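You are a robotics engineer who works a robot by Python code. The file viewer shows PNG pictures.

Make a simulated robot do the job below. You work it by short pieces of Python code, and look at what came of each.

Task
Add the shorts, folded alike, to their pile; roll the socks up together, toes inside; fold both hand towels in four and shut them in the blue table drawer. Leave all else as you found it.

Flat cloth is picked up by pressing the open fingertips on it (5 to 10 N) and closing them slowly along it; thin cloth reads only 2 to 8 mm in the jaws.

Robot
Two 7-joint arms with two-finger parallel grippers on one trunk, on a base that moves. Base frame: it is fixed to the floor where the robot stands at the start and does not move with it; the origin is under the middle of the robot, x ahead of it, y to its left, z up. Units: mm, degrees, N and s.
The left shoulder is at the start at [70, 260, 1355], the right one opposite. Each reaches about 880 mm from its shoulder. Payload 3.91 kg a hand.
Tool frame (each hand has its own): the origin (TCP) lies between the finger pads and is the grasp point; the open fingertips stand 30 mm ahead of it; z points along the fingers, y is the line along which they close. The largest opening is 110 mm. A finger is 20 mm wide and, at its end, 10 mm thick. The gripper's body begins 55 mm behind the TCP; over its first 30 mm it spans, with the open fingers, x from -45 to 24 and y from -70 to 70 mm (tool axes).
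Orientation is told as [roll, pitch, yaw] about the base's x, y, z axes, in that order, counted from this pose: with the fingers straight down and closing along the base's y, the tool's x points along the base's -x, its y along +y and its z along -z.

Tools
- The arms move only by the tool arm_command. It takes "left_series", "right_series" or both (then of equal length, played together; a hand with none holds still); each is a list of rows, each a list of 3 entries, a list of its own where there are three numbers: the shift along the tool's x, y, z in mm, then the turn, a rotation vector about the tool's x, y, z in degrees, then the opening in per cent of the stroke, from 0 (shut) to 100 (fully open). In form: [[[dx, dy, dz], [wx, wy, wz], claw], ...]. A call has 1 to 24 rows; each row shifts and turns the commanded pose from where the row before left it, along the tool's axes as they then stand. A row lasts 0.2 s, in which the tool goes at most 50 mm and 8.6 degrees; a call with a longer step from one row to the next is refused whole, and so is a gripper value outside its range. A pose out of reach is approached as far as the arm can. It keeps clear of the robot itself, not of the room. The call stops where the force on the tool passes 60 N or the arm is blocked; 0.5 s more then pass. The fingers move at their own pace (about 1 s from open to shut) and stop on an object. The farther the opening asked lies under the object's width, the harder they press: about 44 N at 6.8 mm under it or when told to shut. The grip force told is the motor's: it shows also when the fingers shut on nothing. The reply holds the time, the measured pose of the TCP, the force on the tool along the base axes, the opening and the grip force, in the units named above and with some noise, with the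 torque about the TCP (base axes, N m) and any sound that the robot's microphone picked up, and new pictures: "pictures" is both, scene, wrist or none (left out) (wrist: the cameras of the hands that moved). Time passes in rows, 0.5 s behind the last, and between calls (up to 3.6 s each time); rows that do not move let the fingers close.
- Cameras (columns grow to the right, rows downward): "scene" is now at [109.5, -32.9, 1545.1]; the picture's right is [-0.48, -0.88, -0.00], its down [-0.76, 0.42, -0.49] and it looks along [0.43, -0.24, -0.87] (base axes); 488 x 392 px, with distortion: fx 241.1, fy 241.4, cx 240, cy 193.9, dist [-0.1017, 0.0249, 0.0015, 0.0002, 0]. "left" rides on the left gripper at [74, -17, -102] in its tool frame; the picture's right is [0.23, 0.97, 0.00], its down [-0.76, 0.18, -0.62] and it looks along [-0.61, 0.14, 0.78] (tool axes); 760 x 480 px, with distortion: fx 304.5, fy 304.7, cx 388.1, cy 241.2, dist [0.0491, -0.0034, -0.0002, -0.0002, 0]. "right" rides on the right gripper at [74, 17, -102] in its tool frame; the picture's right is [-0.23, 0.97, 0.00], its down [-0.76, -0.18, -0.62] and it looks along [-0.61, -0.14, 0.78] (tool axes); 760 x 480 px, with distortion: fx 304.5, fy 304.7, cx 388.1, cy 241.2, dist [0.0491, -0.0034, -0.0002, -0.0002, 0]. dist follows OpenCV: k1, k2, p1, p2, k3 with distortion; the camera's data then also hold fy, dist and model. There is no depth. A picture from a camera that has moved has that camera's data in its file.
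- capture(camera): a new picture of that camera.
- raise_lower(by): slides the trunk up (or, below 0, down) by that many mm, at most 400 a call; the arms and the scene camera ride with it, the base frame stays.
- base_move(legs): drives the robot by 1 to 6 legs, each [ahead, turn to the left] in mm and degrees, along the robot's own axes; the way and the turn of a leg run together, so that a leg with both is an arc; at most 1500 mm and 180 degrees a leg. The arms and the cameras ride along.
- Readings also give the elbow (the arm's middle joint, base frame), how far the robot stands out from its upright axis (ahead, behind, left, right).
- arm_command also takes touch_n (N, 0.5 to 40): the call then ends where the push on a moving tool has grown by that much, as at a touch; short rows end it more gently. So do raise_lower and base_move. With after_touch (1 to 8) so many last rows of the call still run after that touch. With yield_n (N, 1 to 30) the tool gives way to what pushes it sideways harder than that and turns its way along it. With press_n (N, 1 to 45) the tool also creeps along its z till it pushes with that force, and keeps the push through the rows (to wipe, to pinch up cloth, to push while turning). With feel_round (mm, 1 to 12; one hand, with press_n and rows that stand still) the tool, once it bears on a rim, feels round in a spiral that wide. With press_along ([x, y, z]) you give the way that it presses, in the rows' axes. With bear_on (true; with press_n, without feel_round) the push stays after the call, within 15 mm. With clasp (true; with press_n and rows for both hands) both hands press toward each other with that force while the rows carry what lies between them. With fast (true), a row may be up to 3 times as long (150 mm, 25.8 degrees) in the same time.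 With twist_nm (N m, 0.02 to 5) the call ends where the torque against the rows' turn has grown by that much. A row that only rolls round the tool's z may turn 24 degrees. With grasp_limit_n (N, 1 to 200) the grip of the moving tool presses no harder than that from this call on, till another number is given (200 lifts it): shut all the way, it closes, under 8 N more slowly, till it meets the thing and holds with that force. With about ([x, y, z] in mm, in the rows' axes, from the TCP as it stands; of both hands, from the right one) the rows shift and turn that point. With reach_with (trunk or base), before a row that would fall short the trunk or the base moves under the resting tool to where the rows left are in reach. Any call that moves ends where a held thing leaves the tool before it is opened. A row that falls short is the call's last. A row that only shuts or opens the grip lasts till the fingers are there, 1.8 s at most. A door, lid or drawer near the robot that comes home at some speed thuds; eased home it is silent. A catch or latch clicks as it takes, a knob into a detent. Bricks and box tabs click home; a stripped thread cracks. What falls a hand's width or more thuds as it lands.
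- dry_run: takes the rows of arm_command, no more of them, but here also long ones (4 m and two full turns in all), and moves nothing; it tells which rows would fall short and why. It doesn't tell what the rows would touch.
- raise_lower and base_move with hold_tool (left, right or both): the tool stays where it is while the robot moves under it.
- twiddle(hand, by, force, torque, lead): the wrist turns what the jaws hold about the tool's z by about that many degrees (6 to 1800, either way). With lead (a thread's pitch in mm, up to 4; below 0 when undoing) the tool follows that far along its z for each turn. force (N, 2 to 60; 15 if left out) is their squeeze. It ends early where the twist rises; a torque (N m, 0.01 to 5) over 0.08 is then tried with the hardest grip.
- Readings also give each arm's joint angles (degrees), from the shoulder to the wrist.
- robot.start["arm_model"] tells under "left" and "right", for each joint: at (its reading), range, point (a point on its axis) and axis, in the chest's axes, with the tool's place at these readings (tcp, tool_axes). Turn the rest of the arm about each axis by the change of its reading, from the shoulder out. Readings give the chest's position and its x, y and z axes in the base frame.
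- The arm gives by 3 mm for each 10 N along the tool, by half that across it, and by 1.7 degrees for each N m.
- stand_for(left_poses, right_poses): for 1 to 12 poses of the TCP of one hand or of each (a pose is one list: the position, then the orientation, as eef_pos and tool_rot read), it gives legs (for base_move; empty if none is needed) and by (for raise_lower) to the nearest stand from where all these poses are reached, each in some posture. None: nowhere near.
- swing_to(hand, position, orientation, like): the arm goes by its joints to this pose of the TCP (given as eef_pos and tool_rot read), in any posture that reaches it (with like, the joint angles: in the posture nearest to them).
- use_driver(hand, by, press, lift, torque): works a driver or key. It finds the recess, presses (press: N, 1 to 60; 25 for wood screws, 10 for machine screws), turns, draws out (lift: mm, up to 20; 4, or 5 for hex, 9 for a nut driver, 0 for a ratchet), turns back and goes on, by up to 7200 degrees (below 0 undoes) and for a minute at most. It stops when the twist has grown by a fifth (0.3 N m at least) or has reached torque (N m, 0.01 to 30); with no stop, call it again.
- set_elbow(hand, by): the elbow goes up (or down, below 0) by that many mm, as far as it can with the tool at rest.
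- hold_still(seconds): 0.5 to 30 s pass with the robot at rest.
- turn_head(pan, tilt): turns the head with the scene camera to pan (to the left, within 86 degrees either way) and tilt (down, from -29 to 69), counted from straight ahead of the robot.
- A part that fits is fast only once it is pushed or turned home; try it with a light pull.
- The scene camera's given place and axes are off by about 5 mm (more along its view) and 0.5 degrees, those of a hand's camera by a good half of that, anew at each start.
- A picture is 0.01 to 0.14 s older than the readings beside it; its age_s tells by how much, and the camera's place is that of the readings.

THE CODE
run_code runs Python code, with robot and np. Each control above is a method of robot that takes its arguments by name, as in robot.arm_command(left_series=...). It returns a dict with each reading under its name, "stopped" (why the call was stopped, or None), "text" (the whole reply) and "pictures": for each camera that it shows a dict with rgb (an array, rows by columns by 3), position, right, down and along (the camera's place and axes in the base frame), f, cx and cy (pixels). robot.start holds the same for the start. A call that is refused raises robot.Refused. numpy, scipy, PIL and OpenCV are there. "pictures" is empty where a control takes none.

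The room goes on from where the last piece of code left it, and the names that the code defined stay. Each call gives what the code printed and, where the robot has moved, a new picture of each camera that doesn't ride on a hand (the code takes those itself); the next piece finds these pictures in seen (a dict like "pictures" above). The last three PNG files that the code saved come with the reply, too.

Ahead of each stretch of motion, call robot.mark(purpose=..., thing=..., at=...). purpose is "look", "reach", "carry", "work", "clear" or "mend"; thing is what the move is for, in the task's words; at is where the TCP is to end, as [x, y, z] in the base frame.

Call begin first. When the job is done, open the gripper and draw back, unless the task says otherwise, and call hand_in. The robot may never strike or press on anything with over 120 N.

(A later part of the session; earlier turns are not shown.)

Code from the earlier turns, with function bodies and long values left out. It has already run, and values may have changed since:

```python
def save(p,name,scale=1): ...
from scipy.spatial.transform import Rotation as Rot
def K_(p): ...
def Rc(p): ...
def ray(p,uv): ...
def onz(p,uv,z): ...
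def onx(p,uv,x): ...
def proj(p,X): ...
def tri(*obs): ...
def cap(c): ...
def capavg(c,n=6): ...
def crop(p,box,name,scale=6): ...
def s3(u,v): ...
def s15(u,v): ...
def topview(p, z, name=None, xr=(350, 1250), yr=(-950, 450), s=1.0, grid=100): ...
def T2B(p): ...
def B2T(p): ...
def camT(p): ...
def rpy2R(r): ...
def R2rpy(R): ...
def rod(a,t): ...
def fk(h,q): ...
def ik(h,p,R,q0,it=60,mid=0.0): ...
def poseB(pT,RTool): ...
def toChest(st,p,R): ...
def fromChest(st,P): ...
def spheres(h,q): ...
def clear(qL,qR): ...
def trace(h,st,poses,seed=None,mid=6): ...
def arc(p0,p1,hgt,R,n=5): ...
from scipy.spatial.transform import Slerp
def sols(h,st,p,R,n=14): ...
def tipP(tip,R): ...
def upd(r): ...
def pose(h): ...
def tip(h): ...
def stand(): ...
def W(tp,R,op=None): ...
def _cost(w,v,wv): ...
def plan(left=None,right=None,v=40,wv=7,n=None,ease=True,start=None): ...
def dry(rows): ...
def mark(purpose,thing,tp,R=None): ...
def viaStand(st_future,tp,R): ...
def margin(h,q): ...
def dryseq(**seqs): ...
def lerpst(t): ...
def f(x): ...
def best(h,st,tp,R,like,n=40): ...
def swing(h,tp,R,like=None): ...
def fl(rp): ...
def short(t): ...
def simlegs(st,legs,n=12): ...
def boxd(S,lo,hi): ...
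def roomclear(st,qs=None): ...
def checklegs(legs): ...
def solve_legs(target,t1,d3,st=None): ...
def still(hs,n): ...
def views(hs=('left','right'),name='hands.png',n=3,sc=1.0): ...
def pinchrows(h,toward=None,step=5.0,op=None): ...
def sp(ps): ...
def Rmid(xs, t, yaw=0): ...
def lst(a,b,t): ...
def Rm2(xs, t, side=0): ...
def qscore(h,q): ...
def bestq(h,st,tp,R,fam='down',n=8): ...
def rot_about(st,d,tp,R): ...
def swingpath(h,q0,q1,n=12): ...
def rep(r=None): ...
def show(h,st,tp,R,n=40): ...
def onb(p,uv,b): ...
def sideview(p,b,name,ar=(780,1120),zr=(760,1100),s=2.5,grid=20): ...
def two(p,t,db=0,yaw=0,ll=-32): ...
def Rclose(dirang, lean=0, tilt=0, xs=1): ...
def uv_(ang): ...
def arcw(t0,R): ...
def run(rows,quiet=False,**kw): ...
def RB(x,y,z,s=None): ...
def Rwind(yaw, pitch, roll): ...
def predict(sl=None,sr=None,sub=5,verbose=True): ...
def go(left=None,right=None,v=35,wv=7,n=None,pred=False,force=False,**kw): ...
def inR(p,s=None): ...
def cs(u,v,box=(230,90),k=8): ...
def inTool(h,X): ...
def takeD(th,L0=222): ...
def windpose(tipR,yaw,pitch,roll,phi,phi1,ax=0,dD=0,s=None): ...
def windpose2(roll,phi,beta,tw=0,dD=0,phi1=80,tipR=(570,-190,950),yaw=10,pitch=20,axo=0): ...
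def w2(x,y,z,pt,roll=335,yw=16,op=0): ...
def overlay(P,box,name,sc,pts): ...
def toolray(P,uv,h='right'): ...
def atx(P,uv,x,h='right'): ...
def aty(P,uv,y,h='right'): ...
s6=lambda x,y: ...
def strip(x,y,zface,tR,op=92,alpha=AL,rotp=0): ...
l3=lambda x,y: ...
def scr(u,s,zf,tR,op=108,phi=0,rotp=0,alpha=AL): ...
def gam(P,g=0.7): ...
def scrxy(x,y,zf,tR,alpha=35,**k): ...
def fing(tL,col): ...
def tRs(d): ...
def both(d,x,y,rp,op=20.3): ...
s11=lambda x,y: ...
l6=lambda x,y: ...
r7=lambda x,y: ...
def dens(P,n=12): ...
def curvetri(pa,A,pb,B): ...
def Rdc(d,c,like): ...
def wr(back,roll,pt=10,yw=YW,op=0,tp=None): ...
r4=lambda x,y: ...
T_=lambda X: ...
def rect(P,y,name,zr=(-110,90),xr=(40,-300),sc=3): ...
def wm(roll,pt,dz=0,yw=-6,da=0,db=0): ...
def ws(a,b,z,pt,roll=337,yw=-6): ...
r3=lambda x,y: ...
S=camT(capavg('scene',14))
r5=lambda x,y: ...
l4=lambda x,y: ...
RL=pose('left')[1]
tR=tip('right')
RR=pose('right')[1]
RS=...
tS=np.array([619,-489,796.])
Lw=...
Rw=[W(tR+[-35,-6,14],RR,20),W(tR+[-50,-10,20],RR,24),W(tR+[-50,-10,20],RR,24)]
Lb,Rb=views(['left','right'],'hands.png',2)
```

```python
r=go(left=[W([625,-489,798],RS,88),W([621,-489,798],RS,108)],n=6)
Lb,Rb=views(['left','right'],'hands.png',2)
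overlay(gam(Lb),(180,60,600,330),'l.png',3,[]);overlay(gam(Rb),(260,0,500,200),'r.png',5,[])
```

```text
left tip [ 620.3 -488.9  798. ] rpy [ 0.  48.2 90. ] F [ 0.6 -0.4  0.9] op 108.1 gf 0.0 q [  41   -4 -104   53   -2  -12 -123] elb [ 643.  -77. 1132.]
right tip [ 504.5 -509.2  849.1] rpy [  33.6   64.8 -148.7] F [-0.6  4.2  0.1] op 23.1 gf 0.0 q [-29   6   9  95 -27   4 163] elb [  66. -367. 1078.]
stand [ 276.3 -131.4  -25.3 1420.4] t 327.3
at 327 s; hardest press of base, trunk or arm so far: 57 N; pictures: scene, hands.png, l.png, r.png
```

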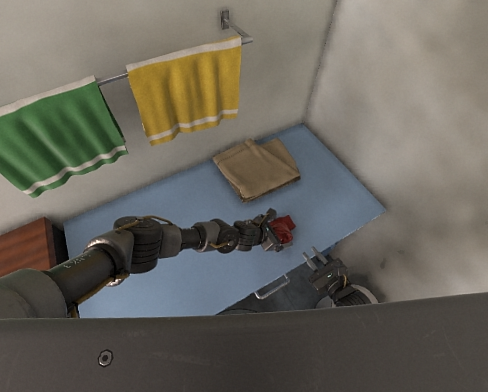

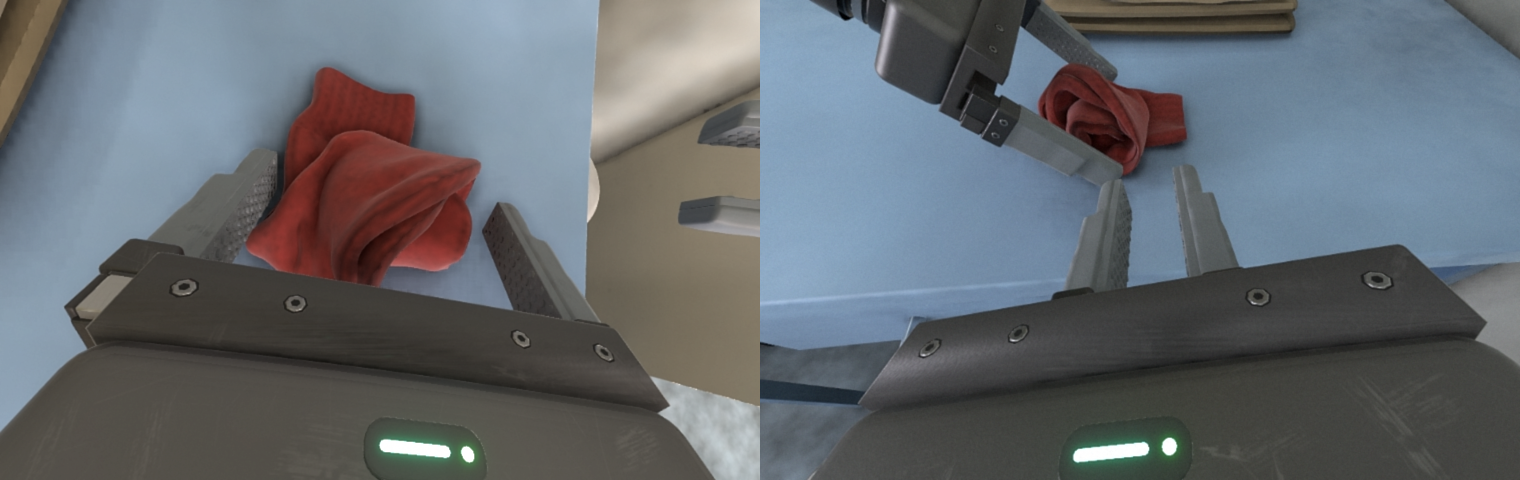

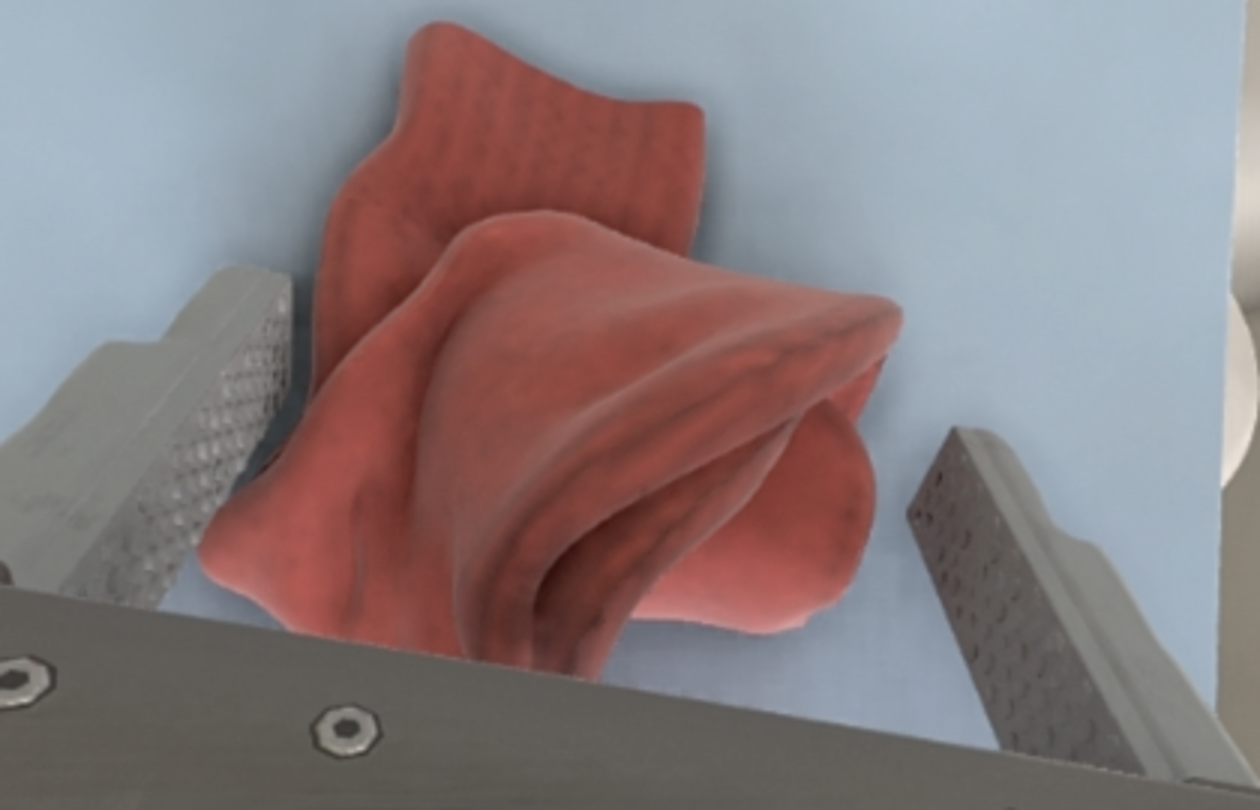

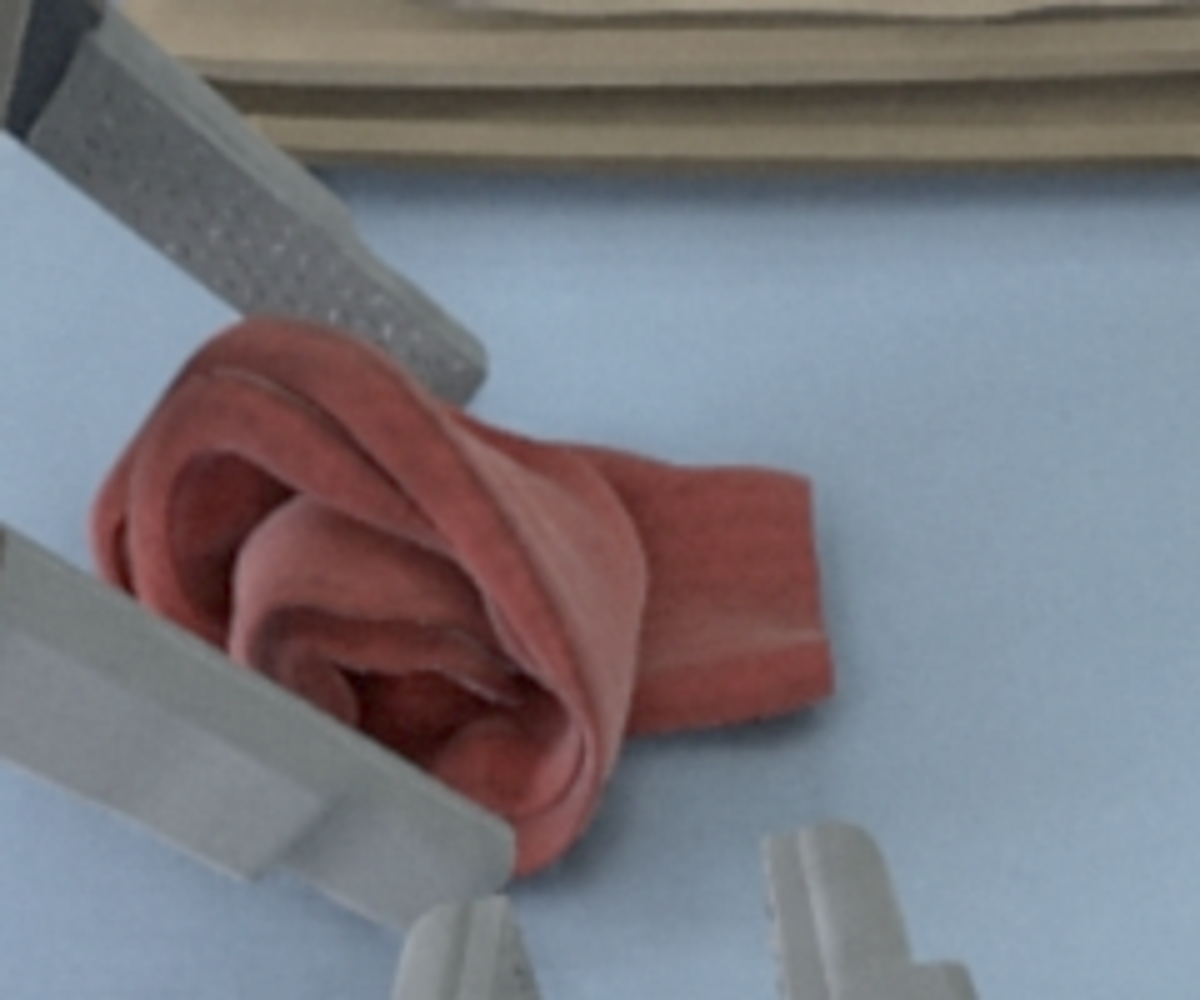

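```python
tL=tip('left')
def ls(a,b,z,op=0,pt=42): return W([a,b,z],Rdc((0,-np.cos(np.radians(pt)),-np.sin(np.radians(pt))),(1,0,0),RS),op)
Lw=[ls(620,-465,825,108),ls(630,-450,862,90),ls(655,-458,858,20),ls(658,-464,832,0),ls(654,-465,817,0),ls(636,-466,820,0),ls(616,-467,822,0)]
mark('work','socks',Lw[-1][0],RS)
r=go(left=Lw,v=14)
Lb,Rb=views(['left','right'],'hands.png',2)
overlay(gam(Lb),(180,60,600,330),'l.png',3,[]);overlay(gam(Rb),(260,0,500,200),'r.png',5,[])
```

```text
left tip [ 616.  -467.2  822.2] rpy [ 0.2 47.9 90.1] F [ 0.6 -0.3  0.6] op 0.0 gf 33.7 q [  43    2 -104   66   -3  -19 -122] elb [ 670.  -47. 1137.]
right tip [ 504.8 -509.3  849. ] rpy [  33.6   64.8 -148.7] F [-0.5  4.1  0. ] op 23.1 gf 0.1 q [-29   6   9  95 -27   4 163] elb [  66. -367. 1077.]
stand [ 276.3 -131.4  -25.3 1420.4] t 331.2
at 332 s; hardest press of base, trunk or arm so far: 57 N; pictures: scene, hands.png, l.png, r.png
```

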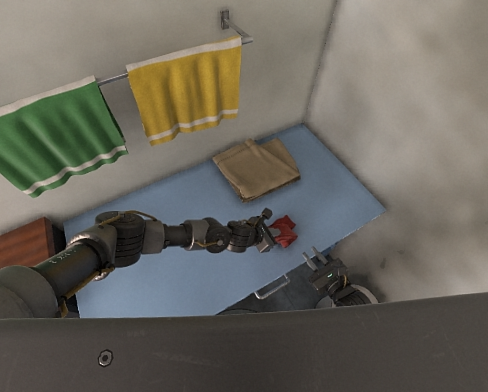

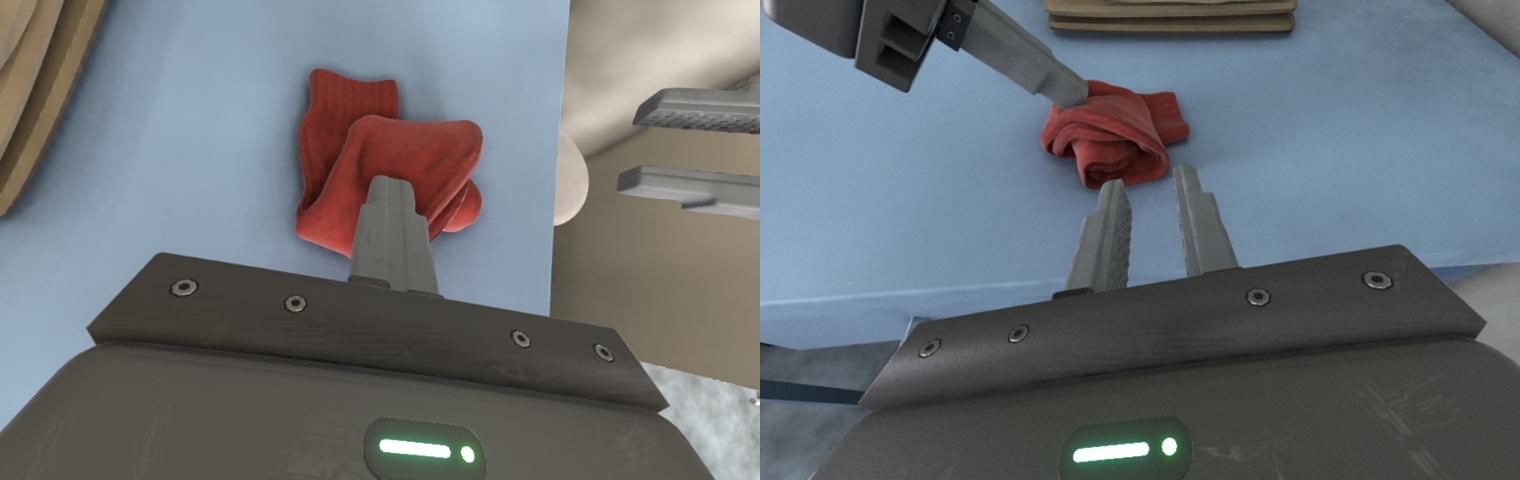

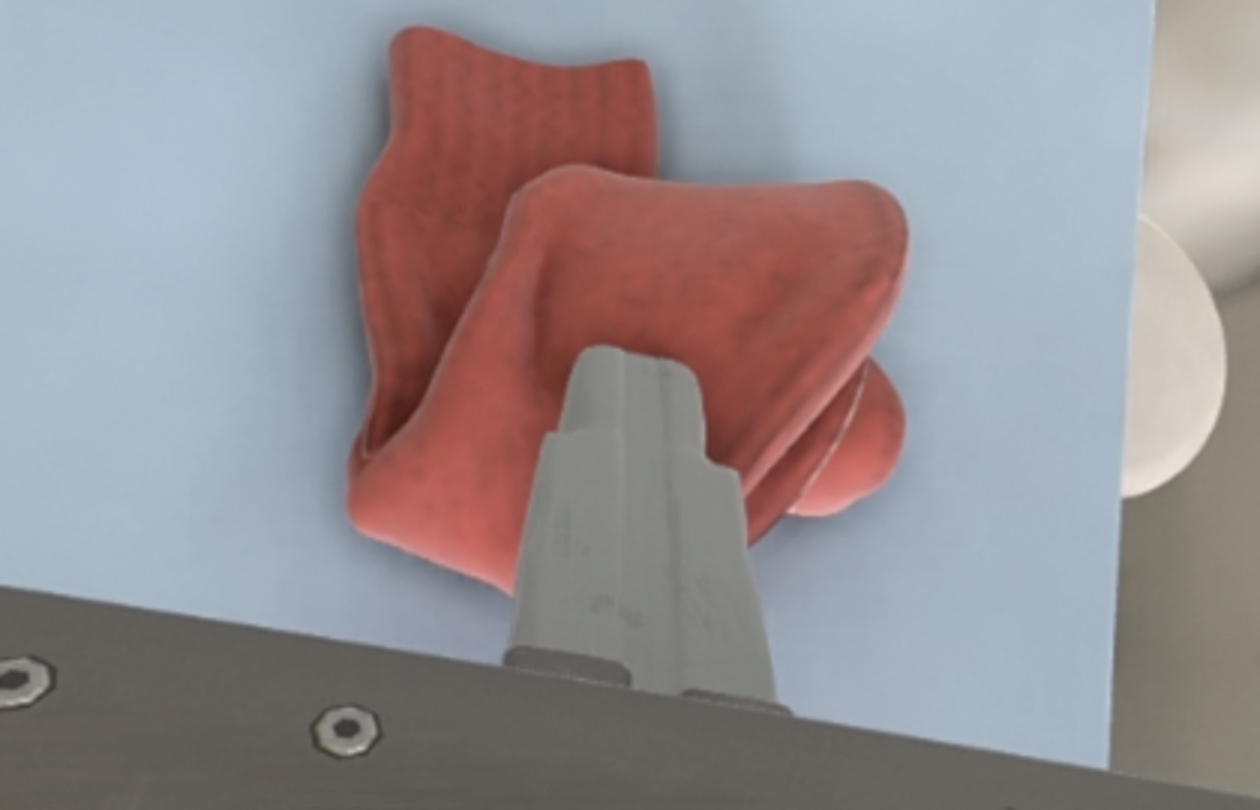

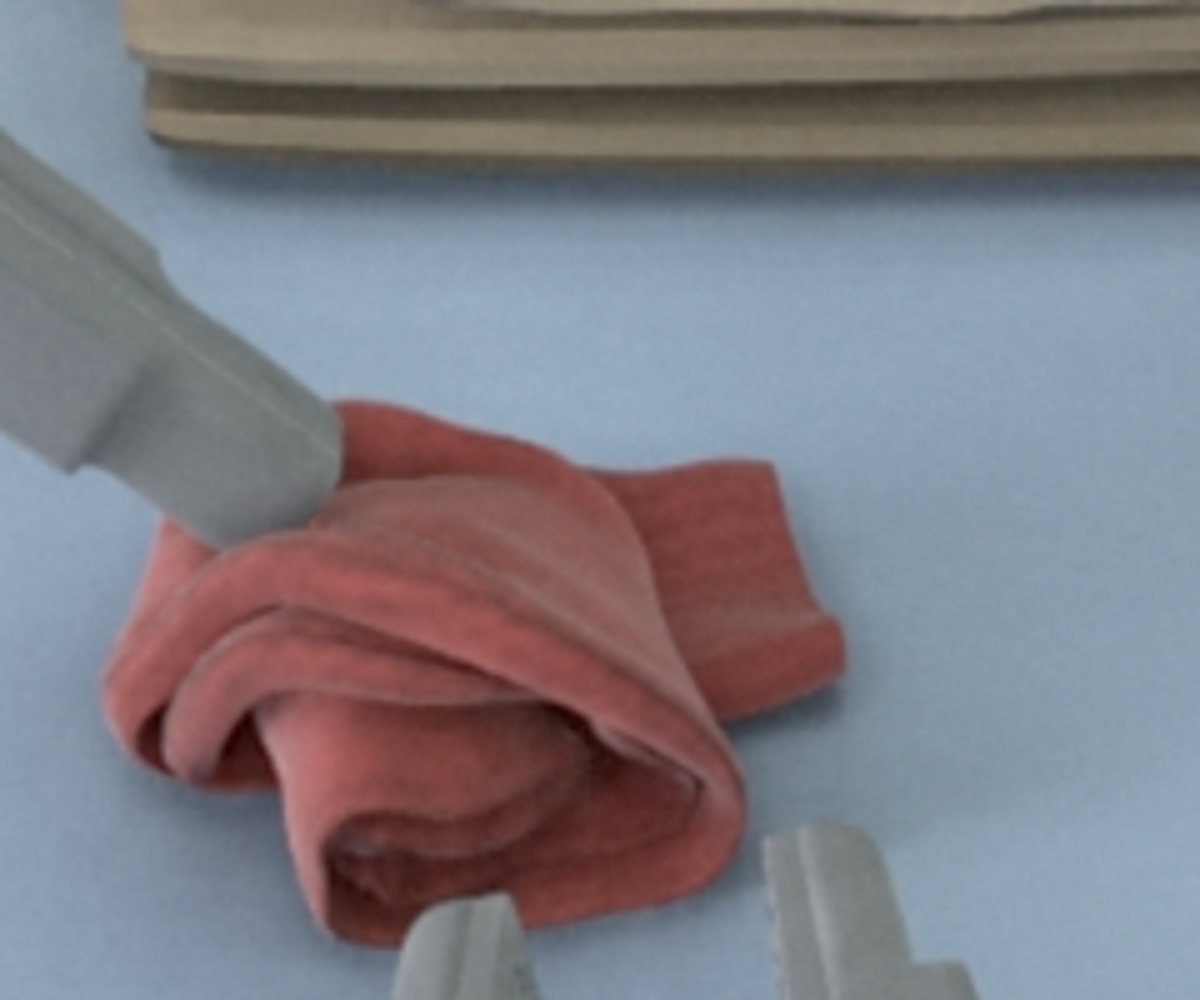

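```python
Lw=[ls(615,-478,816,0),ls(613,-505,815,0),ls(611,-530,815,0)]
mark('work','socks',Lw[-1][0],RS)
r=go(left=Lw,v=10,pred=True)
Lb,Rb=views(['left','right'],'hands.png',2)
overlay(gam(Lb),(180,60,600,330),'l.png',3,[]);overlay(gam(Rb),(280,20,520,220),'r.png',5,[])
```

```text
1 e 0 {'table': 31} ([42, 0, -104, 62, -3, -17, -122], [662, -59, 1135])
2 e 0 {'arms': 68, 'table': 30} ([42, -5, -103, 55, -4, -15, -122], [646, -87, 1138])
3 e 0 {'arms': 49, 'table': 30} ([42, -10, -103, 47, -5, -12, -122], [629, -114, 1143])
left tip [ 611.6 -530.3  815.1] rpy [ 0.2 47.9 90.1] F [ 0.4 -0.2  0.9] op 0.0 gf 33.8 q [  42  -10 -103   47   -6  -11 -121] elb [ 628. -115. 1144.]
right tip [ 504.6 -509.3  848.9] rpy [  33.6   64.8 -148.7] F [-0.7  4.2  0.1] op 23.1 gf 0.0 q [-29   6   9  95 -27   4 163] elb [  66. -367. 1077.]
stand [ 276.3 -131.4  -25.3 1420.4] t 333.8
at 335 s; hardest press of base, trunk or arm so far: 57 N; pictures: scene, hands.png, l.png, r.png
```

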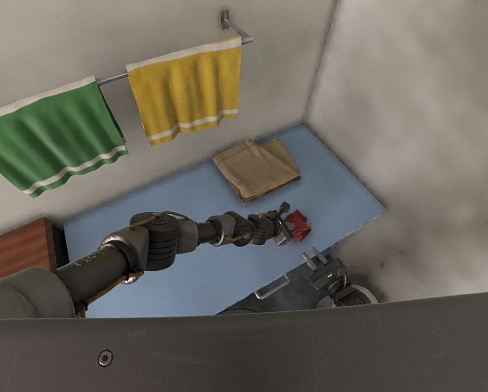

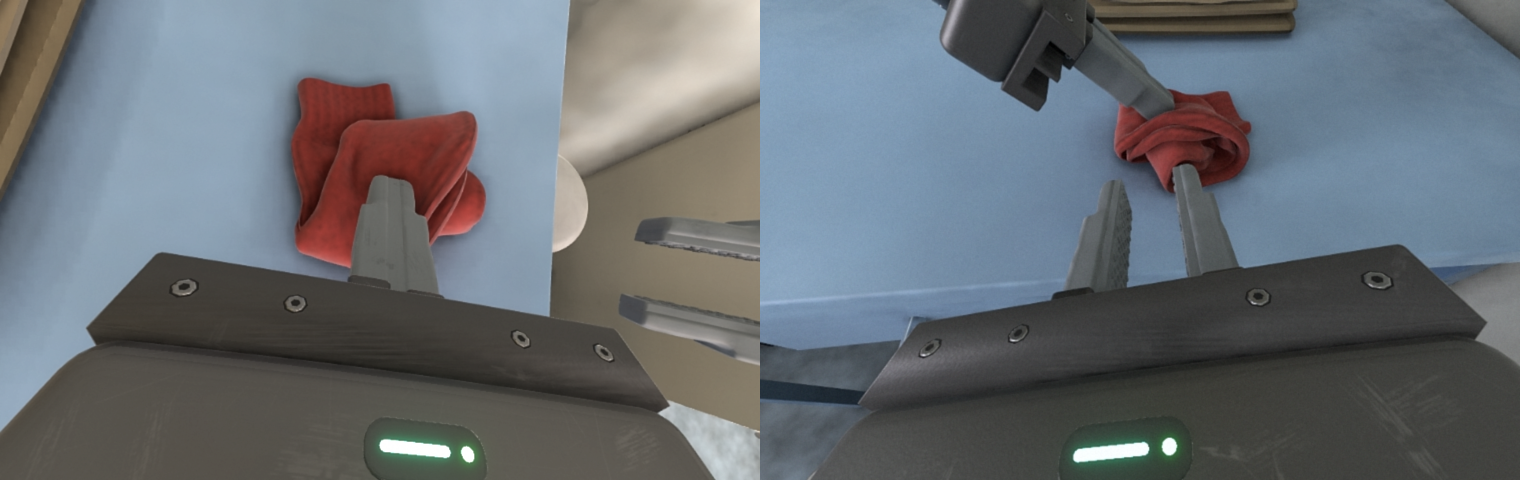

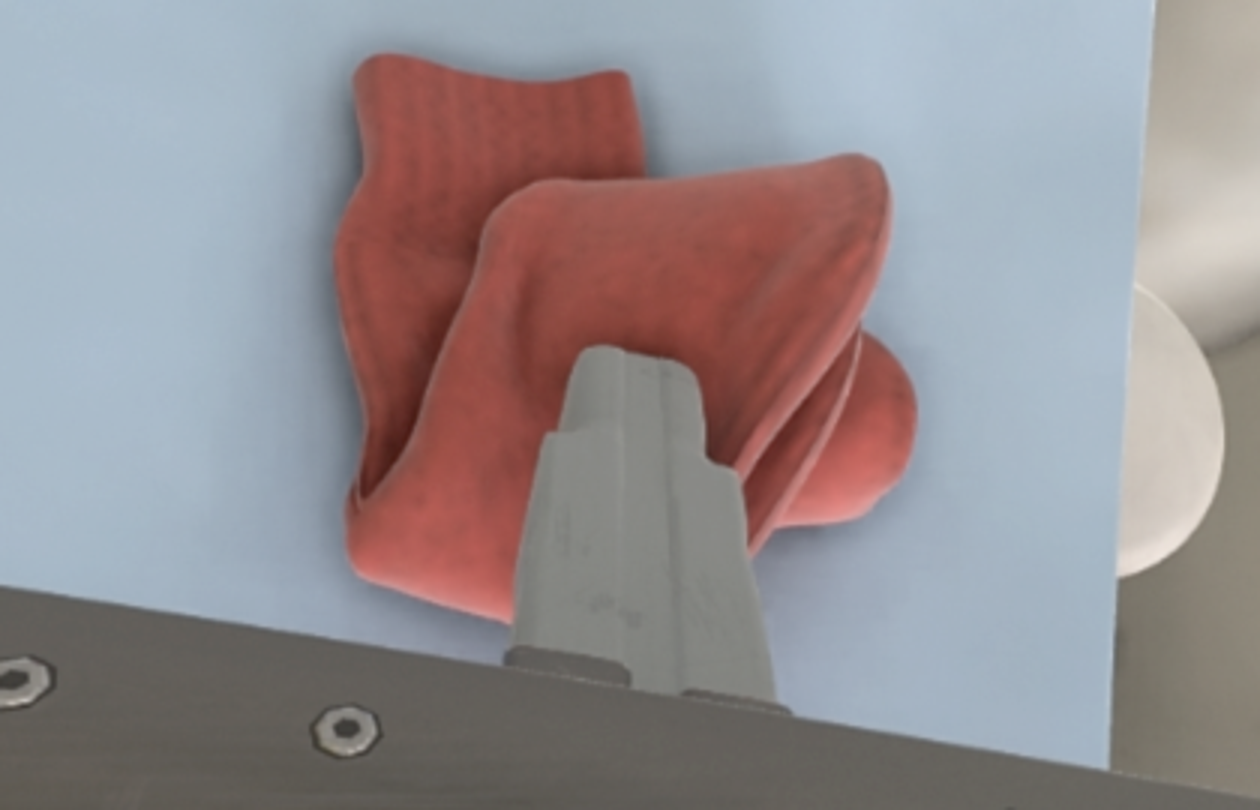

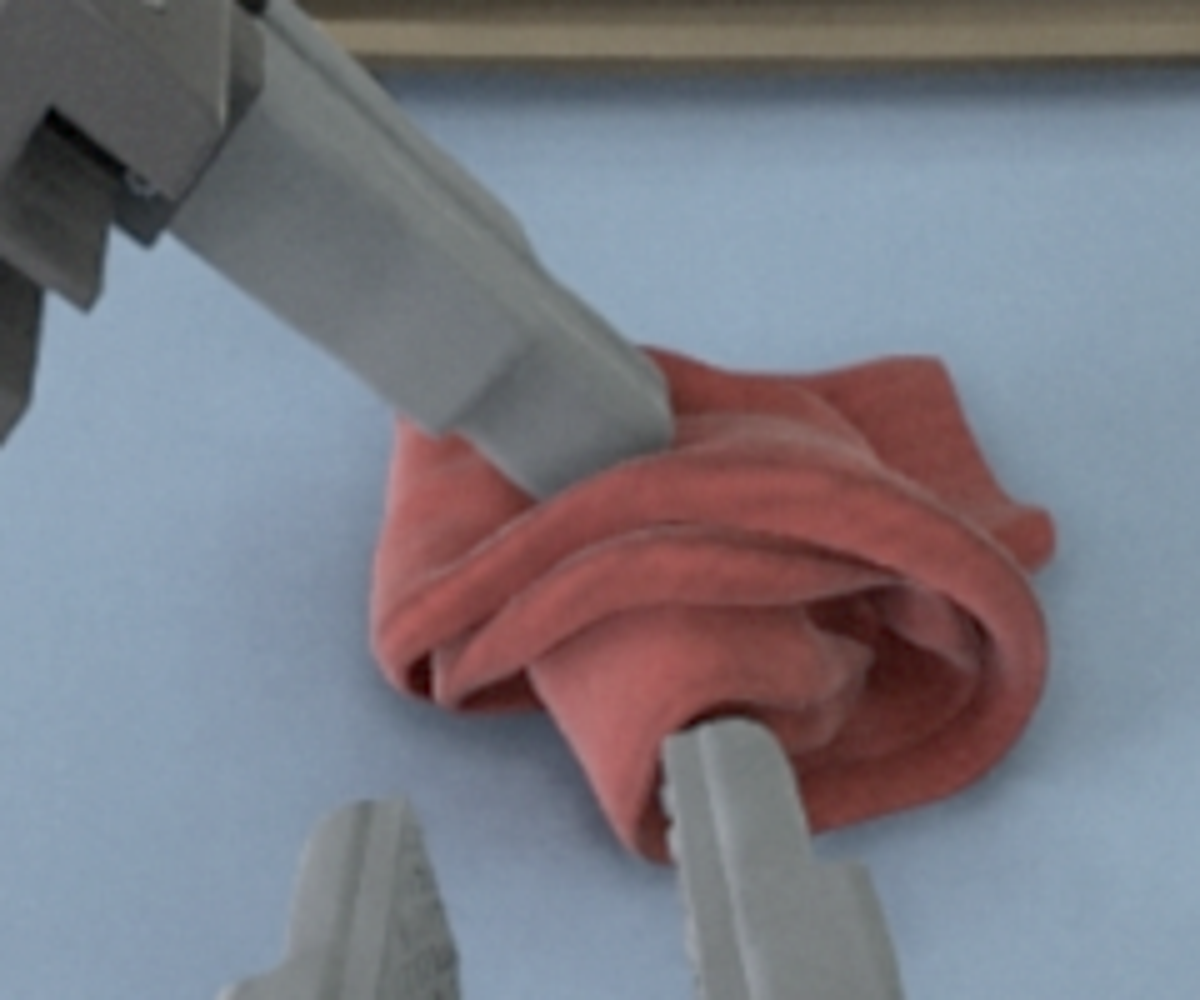

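```python
l3=lambda x,y:(180+x/3-.5,60+y/3-.5);r5=lambda x,y:(280+x/5-.5,20+y/5-.5)
print('tail',[onz(Lb,l3(*p),z).round().tolist() for p,z in(((360,65),787),((625,72),787),((340,250),788),((370,420),788),((350,560),795))])
print('top',[onz(Lb,l3(*p),z).round().tolist() for p,z in(((520,185),800),((480,250),805),((440,370),805),((400,460),803),((880,160),805),((915,420),805))])
print([onz(Rb,r5(*p),z).round().tolist() for p,z in(((940,357),785),((1052,540),787),((1045,660),800),((650,862),785),((375,650),795))])
st=stand()
for yw,pt,ro in((70,48,270),(60,50,290),(75,45,250)):
    RPn=Rwind(yw,pt,ro);tP=np.array([657,-582,786.])
    seq=[W([540,-560,880],Rwind(yw*.4,33,(345+ro)/2+10)),W(tP-RPn[:,2]*70,RPn),W(tP,RPn),W(tP+[0,20,0],RPn)]
    l0=(st,tip('left'),pose('left')[1]);l1=ls(606,-568,813,0,34)
    print(yw,pt,ro);predict([l0,l0,l0,(st,l1[0],l1[1])],[(st,w[0],w[1]) for w in seq])
```

```text
tail [[670.0, -596.0, 787.0], [618.0, -609.0, 787.0], [666.0, -557.0, 788.0], [654.0, -526.0, 788.0], [652.0, -499.0, 795.0]]
top [[635.0, -572.0, 800.0], [639.0, -556.0, 805.0], [642.0, -533.0, 805.0], [646.0, -516.0, 803.0], [569.0, -591.0, 805.0], [556.0, -541.0, 805.0]]
[[678.0, -601.0, 785.0], [623.0, -609.0, 787.0], [581.0, -594.0, 800.0], [558.0, -531.0, 785.0], [595.0, -491.0, 795.0]]
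70 48 270
1 e 0 {'arms': 52, 'table': 30} ([42, -10, -103, 47, -5, -12, -121], [629, -115, 1144]) ([-10, 35, -4, 92, -50, 0, 153], [116, -582, 1109])
2 e 0 {'wallR': 89, 'arms': 66, 'table': 30} ([42, -10, -103, 47, -5, -12, -121], [629, -115, 1144]) ([57, 23, -105, 20, -49, 55, 92], [446, -630, 1215])
3 e 0 {'arms': 57, 'table': 2} ([42, -10, -103, 47, -5, -12, -121], [629, -115, 1144]) ([50, 15, -118, 12, -24, 61, 114], [451, -578, 1172])
4 e 0 {'arms': 23, 'table': 2} ([37, -20, -103, 24, 3, 4, -124], [568, -155, 1141]) ([51, 14, -109, 13, -37, 56, 101], [458, -574, 1176])
60 50 290
1 e 0 {'arms': 52, 'table': 30} ([42, -10, -103, 47, -5, -12, -121], [629, -115, 1144]) ([-12, 32, 0, 94, -49, -4, 163], [109, -562, 1100])
2 e 0 {'arms': 66, 'table': 30} ([42, -10, -103, 47, -5, -12, -121], [629, -115, 1144]) ([44, 30, -51, 32, -70, 11, 97], [385, -655, 1192])
3 e 0 {'arms': 56, 'table': 2} ([42, -10, -103, 47, -5, -12, -121], [629, -115, 1144]) ([49, 18, -82, 16, -52, 36, 108], [443, -598, 1181])
4 e 0 {'arms': 19, 'table': 2} ([37, -20, -103, 24, 3, 4, -124], [568, -155, 1141]) ([47, 17, -65, 14, -61, 22, 96], [442, -593, 1177])
75 45 250
1 e 0 {'arms': 52, 'table': 30} ([42, -10, -103, 47, -5, -12, -121], [629, -115, 1144]) ([-8, 37, -7, 91, -49, 2, 143], [120, -595, 1116])
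2 e 0 {'wallR': 86, 'arms': 67, 'table': 30} ([42, -10, -103, 47, -5, -12, -121], [629, -115, 1144]) ([54, 19, -125, 11, -19, 74, 96], [446, -608, 1193])
3 e 15 {'arms': 46, 'table': 10} ([42, -10, -103, 47, -5, -12, -121], [629, -115, 1144]) ([53, 20, -130, 26, 0, 60, 113], [434, -614, 1187])
4 e 11 {'arms': 25, 'table': 2} ([37, -20, -103, 24, 3, 4, -124], [568, -155, 1141]) ([48, 14, -129, 10, 0, 68, 113], [441, -569, 1158])
at 335 s; hardest press of base, trunk or arm so far: 57 N; pictures: none, as the robot has not moved
```

```python
RPn=Rwind(42,48,305);tP=np.array([661,-586,786.])
seq=[W([540,-570,875],Rwind(14,32,332),10),W(tP-RPn[:,2]*60+[0,-5,8],RPn,0),W(tP+[0,0,18],RPn,0)]
predict(None,[(st,w[0],w[1]) for w in seq+[W(tP,RPn)]])
print([round((tP+RPn[:,0]*i+RPn[:,1]*j)[2]-tP[2],1) for i in(-10,10) for j in(-8,8)])
mark('work','socks',tP,RPn)
r=go(right=seq,v=25)
if r:
    Lb,Rb=views(['left','right'],'hands.png',2)
    overlay(gam(Lb),(180,0,600,300),'l.png',3,[(tP*[1,1,0]+[0,0,783],'yellow')])
```

```text
1 e 0 {'arms': 55, 'table': 31} ([-16, 27, 4, 96, -43, -7, 167], [96, -523, 1088])
2 e 0 {'arms': 66, 'table': 31} ([26, 34, -28, 58, -62, -3, 130], [291, -647, 1143])
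3 e 0 {'arms': 54, 'table': 20} ([29, 28, -32, 48, -57, -3, 125], [329, -622, 1132])
4 e 0 {'arms': 54, 'table': 2} ([30, 26, -34, 40, -56, 0, 122], [345, -615, 1133])
[np.float64(-8.2), np.float64(0.5), np.float64(-0.5), np.float64(8.2)]
left tip [ 611.4 -529.9  814.9] rpy [ 0.2 47.8 90.1] F [ 0.2 -0.1  0.5] op 0.0 gf 33.5 q [  42  -10 -103   47   -5  -11 -121] elb [ 628. -114. 1144.]
right tip [ 661.2 -585.7  804.4] rpy [ 36.4  22.4 -75.5] F [-1.3  2.7  0.4] op 0.0 gf 30.6 q [ 29  27 -31  47 -58  -4 125] elb [ 329. -620. 1131.]
stand [ 276.3 -131.4  -25.3 1420.4] t 338.8
at 339 s; hardest press of base, trunk or arm so far: 57 N; pictures: scene, hands.png, l.png
```

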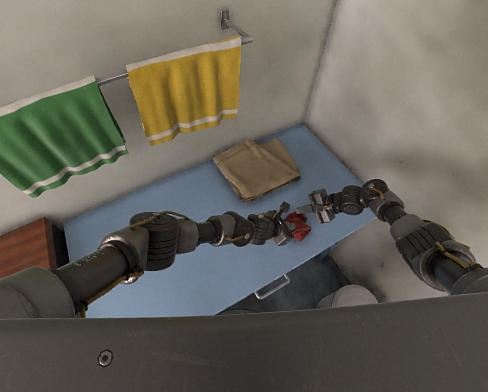

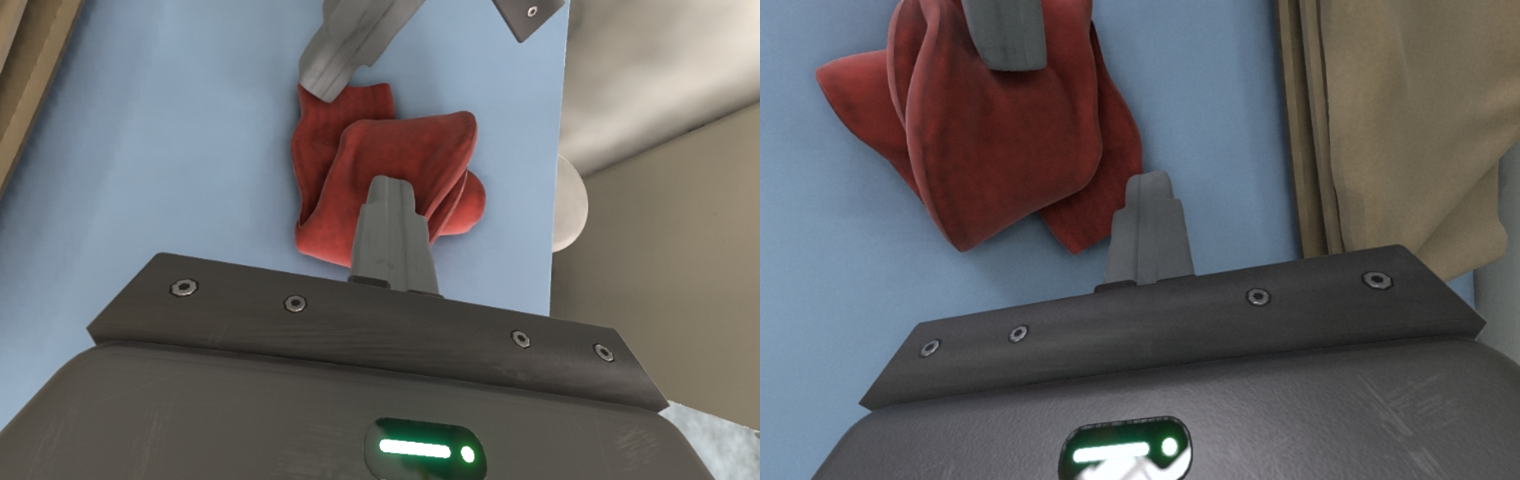

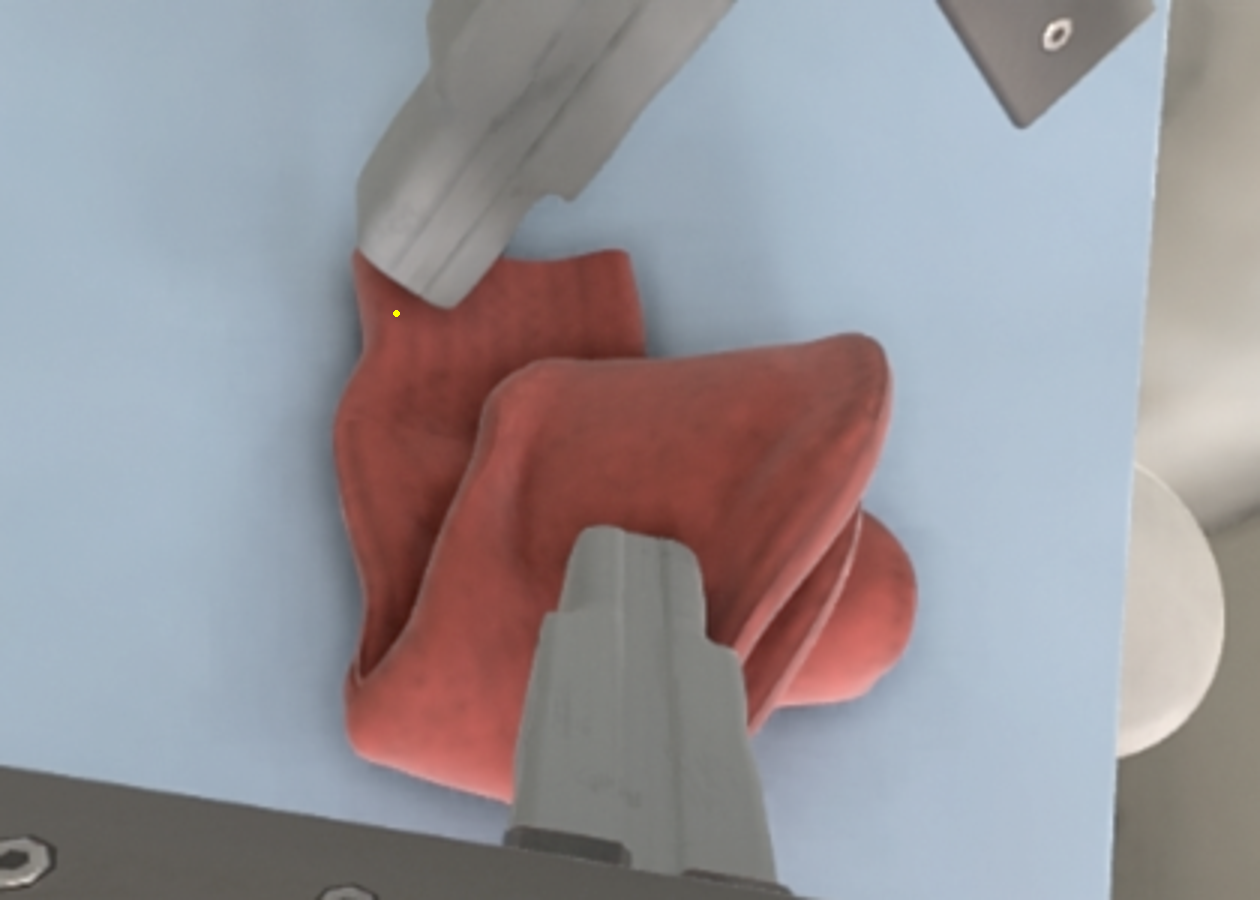

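```python
RPn=Rwind(50,46,270);tP=np.array([659,-575,781.])
mark('work','socks',tP,RPn)
r=go(right=W(tP+[0,0,14],RPn,0),v=12,pred=True)
r=go(right=W(tP,RPn,0),n=2,touch_n=8)
Lw=[ls(612,-545,813,0,38),ls(611,-560,813,0,34)]
mark('work','socks',Lw[-1][0],RS)
r=go(left=Lw,v=8,pred=True)
Lb,Rb=views(['left','right'],'hands.png',2)
overlay(gam(Lb),(200,20,560,320),'l.png',3,[]);overlay(gam(Rb),(20,0,460,300),'r.png',3,[])
```

```text
1 e 0 {'arms': 47, 'table': 11} ([37, 26, -49, 36, -56, 13, 86], [370, -626, 1154])
left tip [ 611.7 -529.8  814.9] rpy [ 0.2 47.9 90.1] F [ 0.2 -0.   0.6] op 0.0 gf 34.4 q [  42  -10 -103   47   -5  -11 -121] elb [ 628. -114. 1144.]
right tip [ 659.9 -575.6  795.4] rpy [ 44.   -0.1 -39.9] F [-1.   3.4  0.3] op 0.0 gf 30.6 q [ 38  26 -50  34 -57  13  86] elb [ 373. -624. 1156.]
stand [ 276.3 -131.4  -25.3 1420.4] t 340.8
STOPPED stopped in row 2 (right hand): the force on the tool changed by as much as was asked; the commanded pose now lies on the row's line, as far along as the tool got
   stopped in row 2 (right hand) : the force on the tool changed by as much as was asked; the commanded pose now lies on the row's line, as far along as the tool got
left tip [ 611.3 -529.8  815.1] rpy [ 0.2 47.9 90.1] F [ 0.5 -0.1  0.4] op 0.0 gf 34.4 q [  42  -10 -103   47   -5  -11 -121] elb [ 628. -114. 1144.]
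right tip [ 658.9 -574.5  788.6] rpy [ 44.2  -0.1 -39.9] F [-1.1  2.7  2.2] op 0.0 gf 30.3 q [ 39  24 -51  30 -56  15  84] elb [ 382. -618. 1156.]
stand [ 276.3 -131.4  -25.3 1420.4] t 342.3
1 e 0 {'arms': 40, 'table': 5} ([40, -13, -103, 39, -1, -5, -123], [609, -126, 1139])
2 e 0 {'arms': 29, 'table': 5} ([38, -17, -103, 29, 3, 2, -124], [583, -142, 1138])
NOT RUN left : row 4, 5 (row 4: the arm would meet the robot's body; short by 5.0 mm and 2.0 degrees; the last pose is in reach with the trunk moved by -100.0 mm; )
at 342 s; hardest press of base, trunk or arm so far: 57 N; pictures: scene, hands.png, l.png, r.png
```

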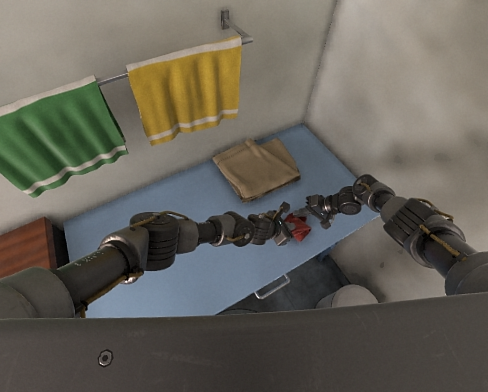

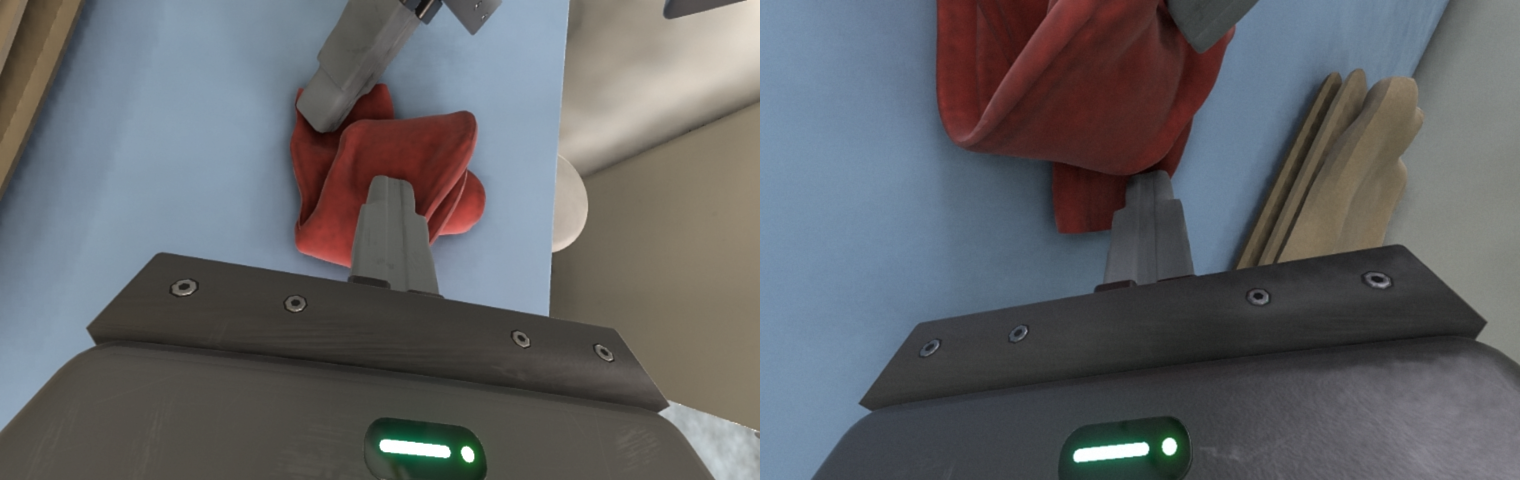

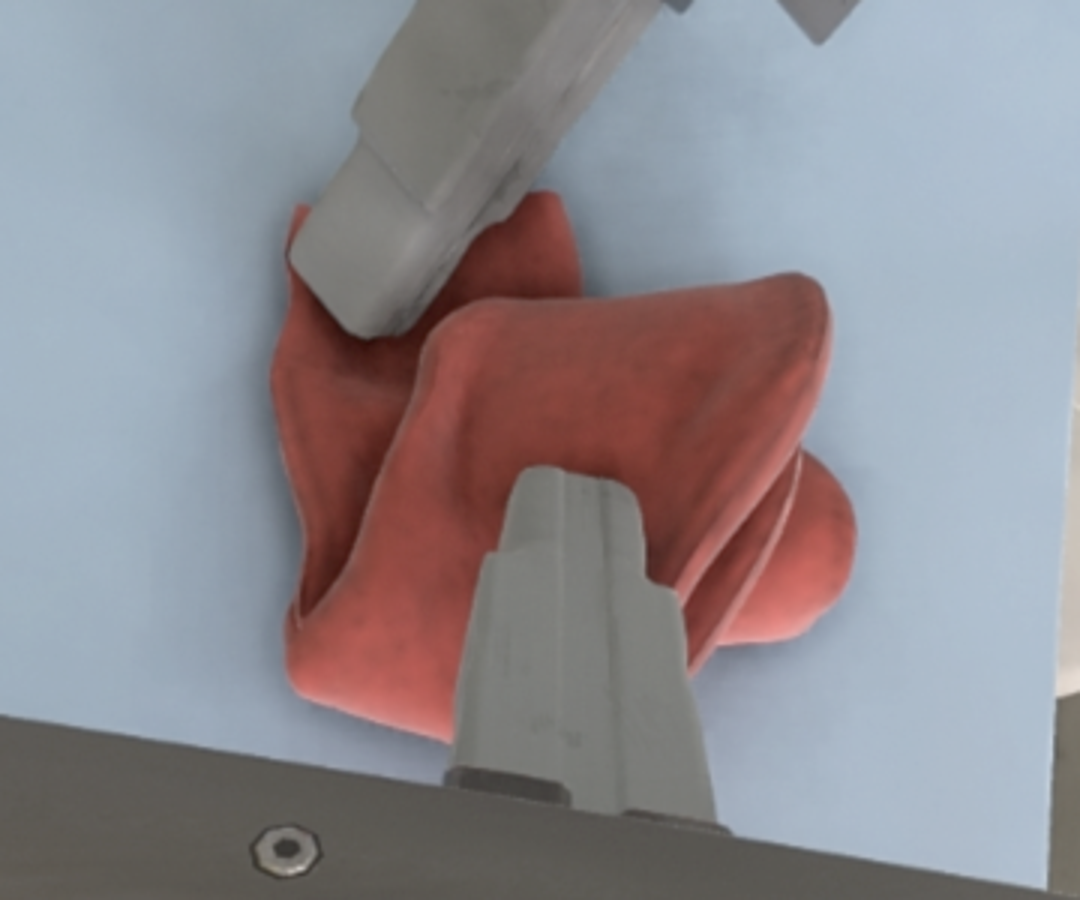

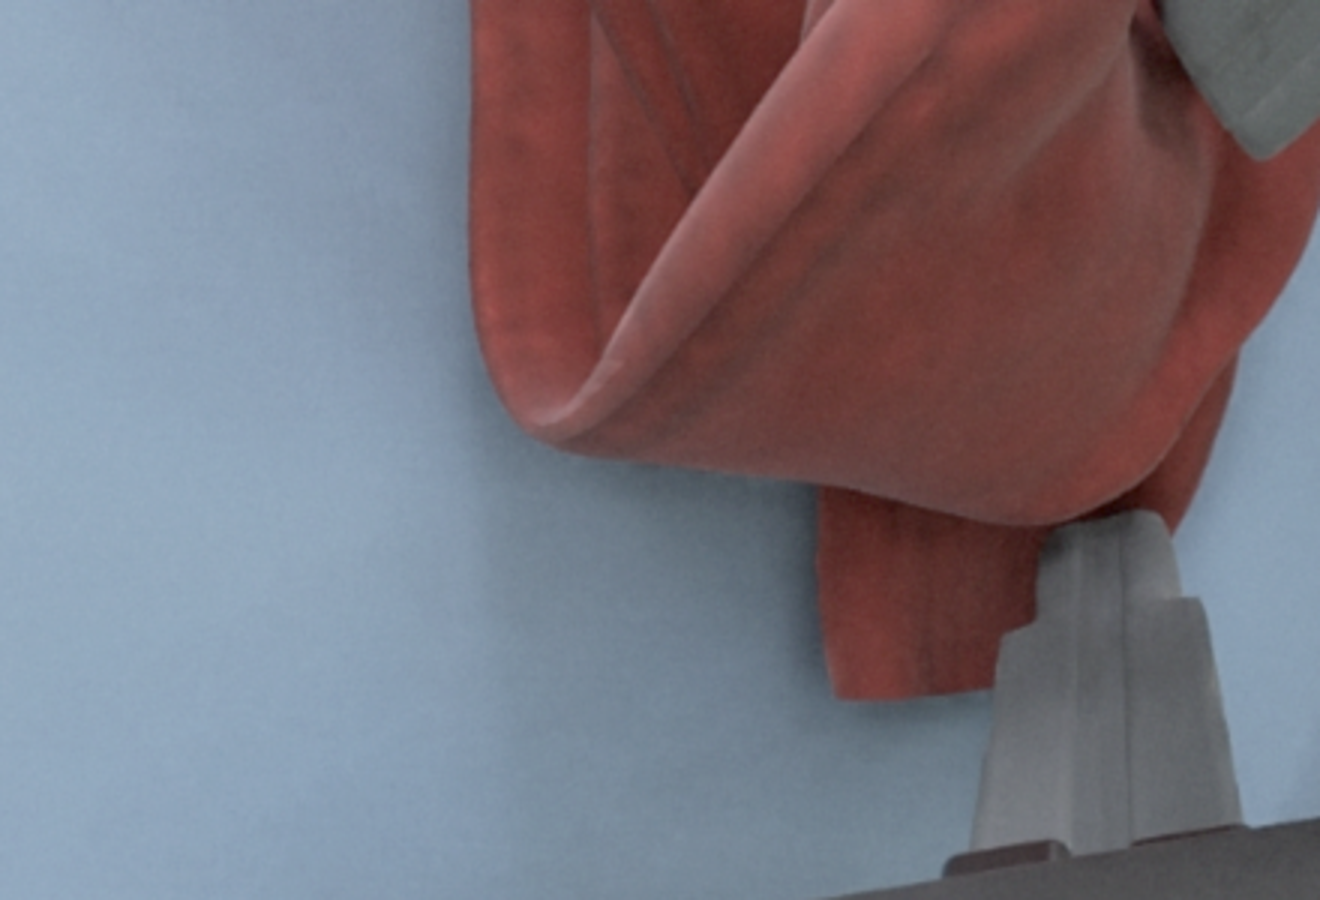

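```python
tR=tip('right');tL=tip('left')
Rw=[W(tR+[0,2,-2.5],RPn,0),W(tR+[4,17,-2.5],RPn,0),W(tR+[8,32,-2.5],RPn,0)]
Lw=[ls(611,-532,813,0,42),ls(609,-538,812,0,42),ls(607,-543,812,0,42)]
mark('work','socks',Rw[-1][0],RPn)
r=go(left=Lw,right=Rw,v=6,pred=True)
Lb,Rb=views(['left','right'],'hands.png',2)
overlay(gam(Lb),(200,20,560,320),'l.png',3,[]);overlay(gam(Rb),(20,0,460,300),'r.png',3,[])
```

```text
1 e 0 {'arms': 47, 'table': 2} ([42, -11, -103, 46, -5, -11, -121], [625, -117, 1143]) ([38, 25, -50, 31, -56, 15, 84], [381, -619, 1153])
2 e 0 {'arms': 34, 'table': 2} ([42, -12, -103, 43, -5, -10, -121], [619, -125, 1144]) ([36, 25, -48, 36, -55, 11, 86], [372, -616, 1146])
3 e 0 {'arms': 24, 'table': 2} ([42, -13, -103, 41, -5, -10, -121], [613, -130, 1145]) ([34, 24, -47, 40, -54, 8, 88], [365, -612, 1140])
left tip [ 607.4 -543.2  812.3] rpy [ 0.2 47.9 90. ] F [0.3 0.1 1. ] op 0.0 gf 34.5 q [  42  -13 -103   41   -6   -9 -121] elb [ 612. -132. 1147.]
right tip [ 667.7 -543.9  788.3] rpy [ 43.9  -0.2 -40.1] F [-1.6  0.8  8. ] op 0.0 gf 30.9 q [ 35  24 -46  39 -55   8  88] elb [ 366. -612. 1141.]
stand [ 276.3 -131.4  -25.3 1420.4] t 344.7
at 345 s; hardest press of base, trunk or arm so far: 57 N; pictures: scene, hands.png, l.png, r.png
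```

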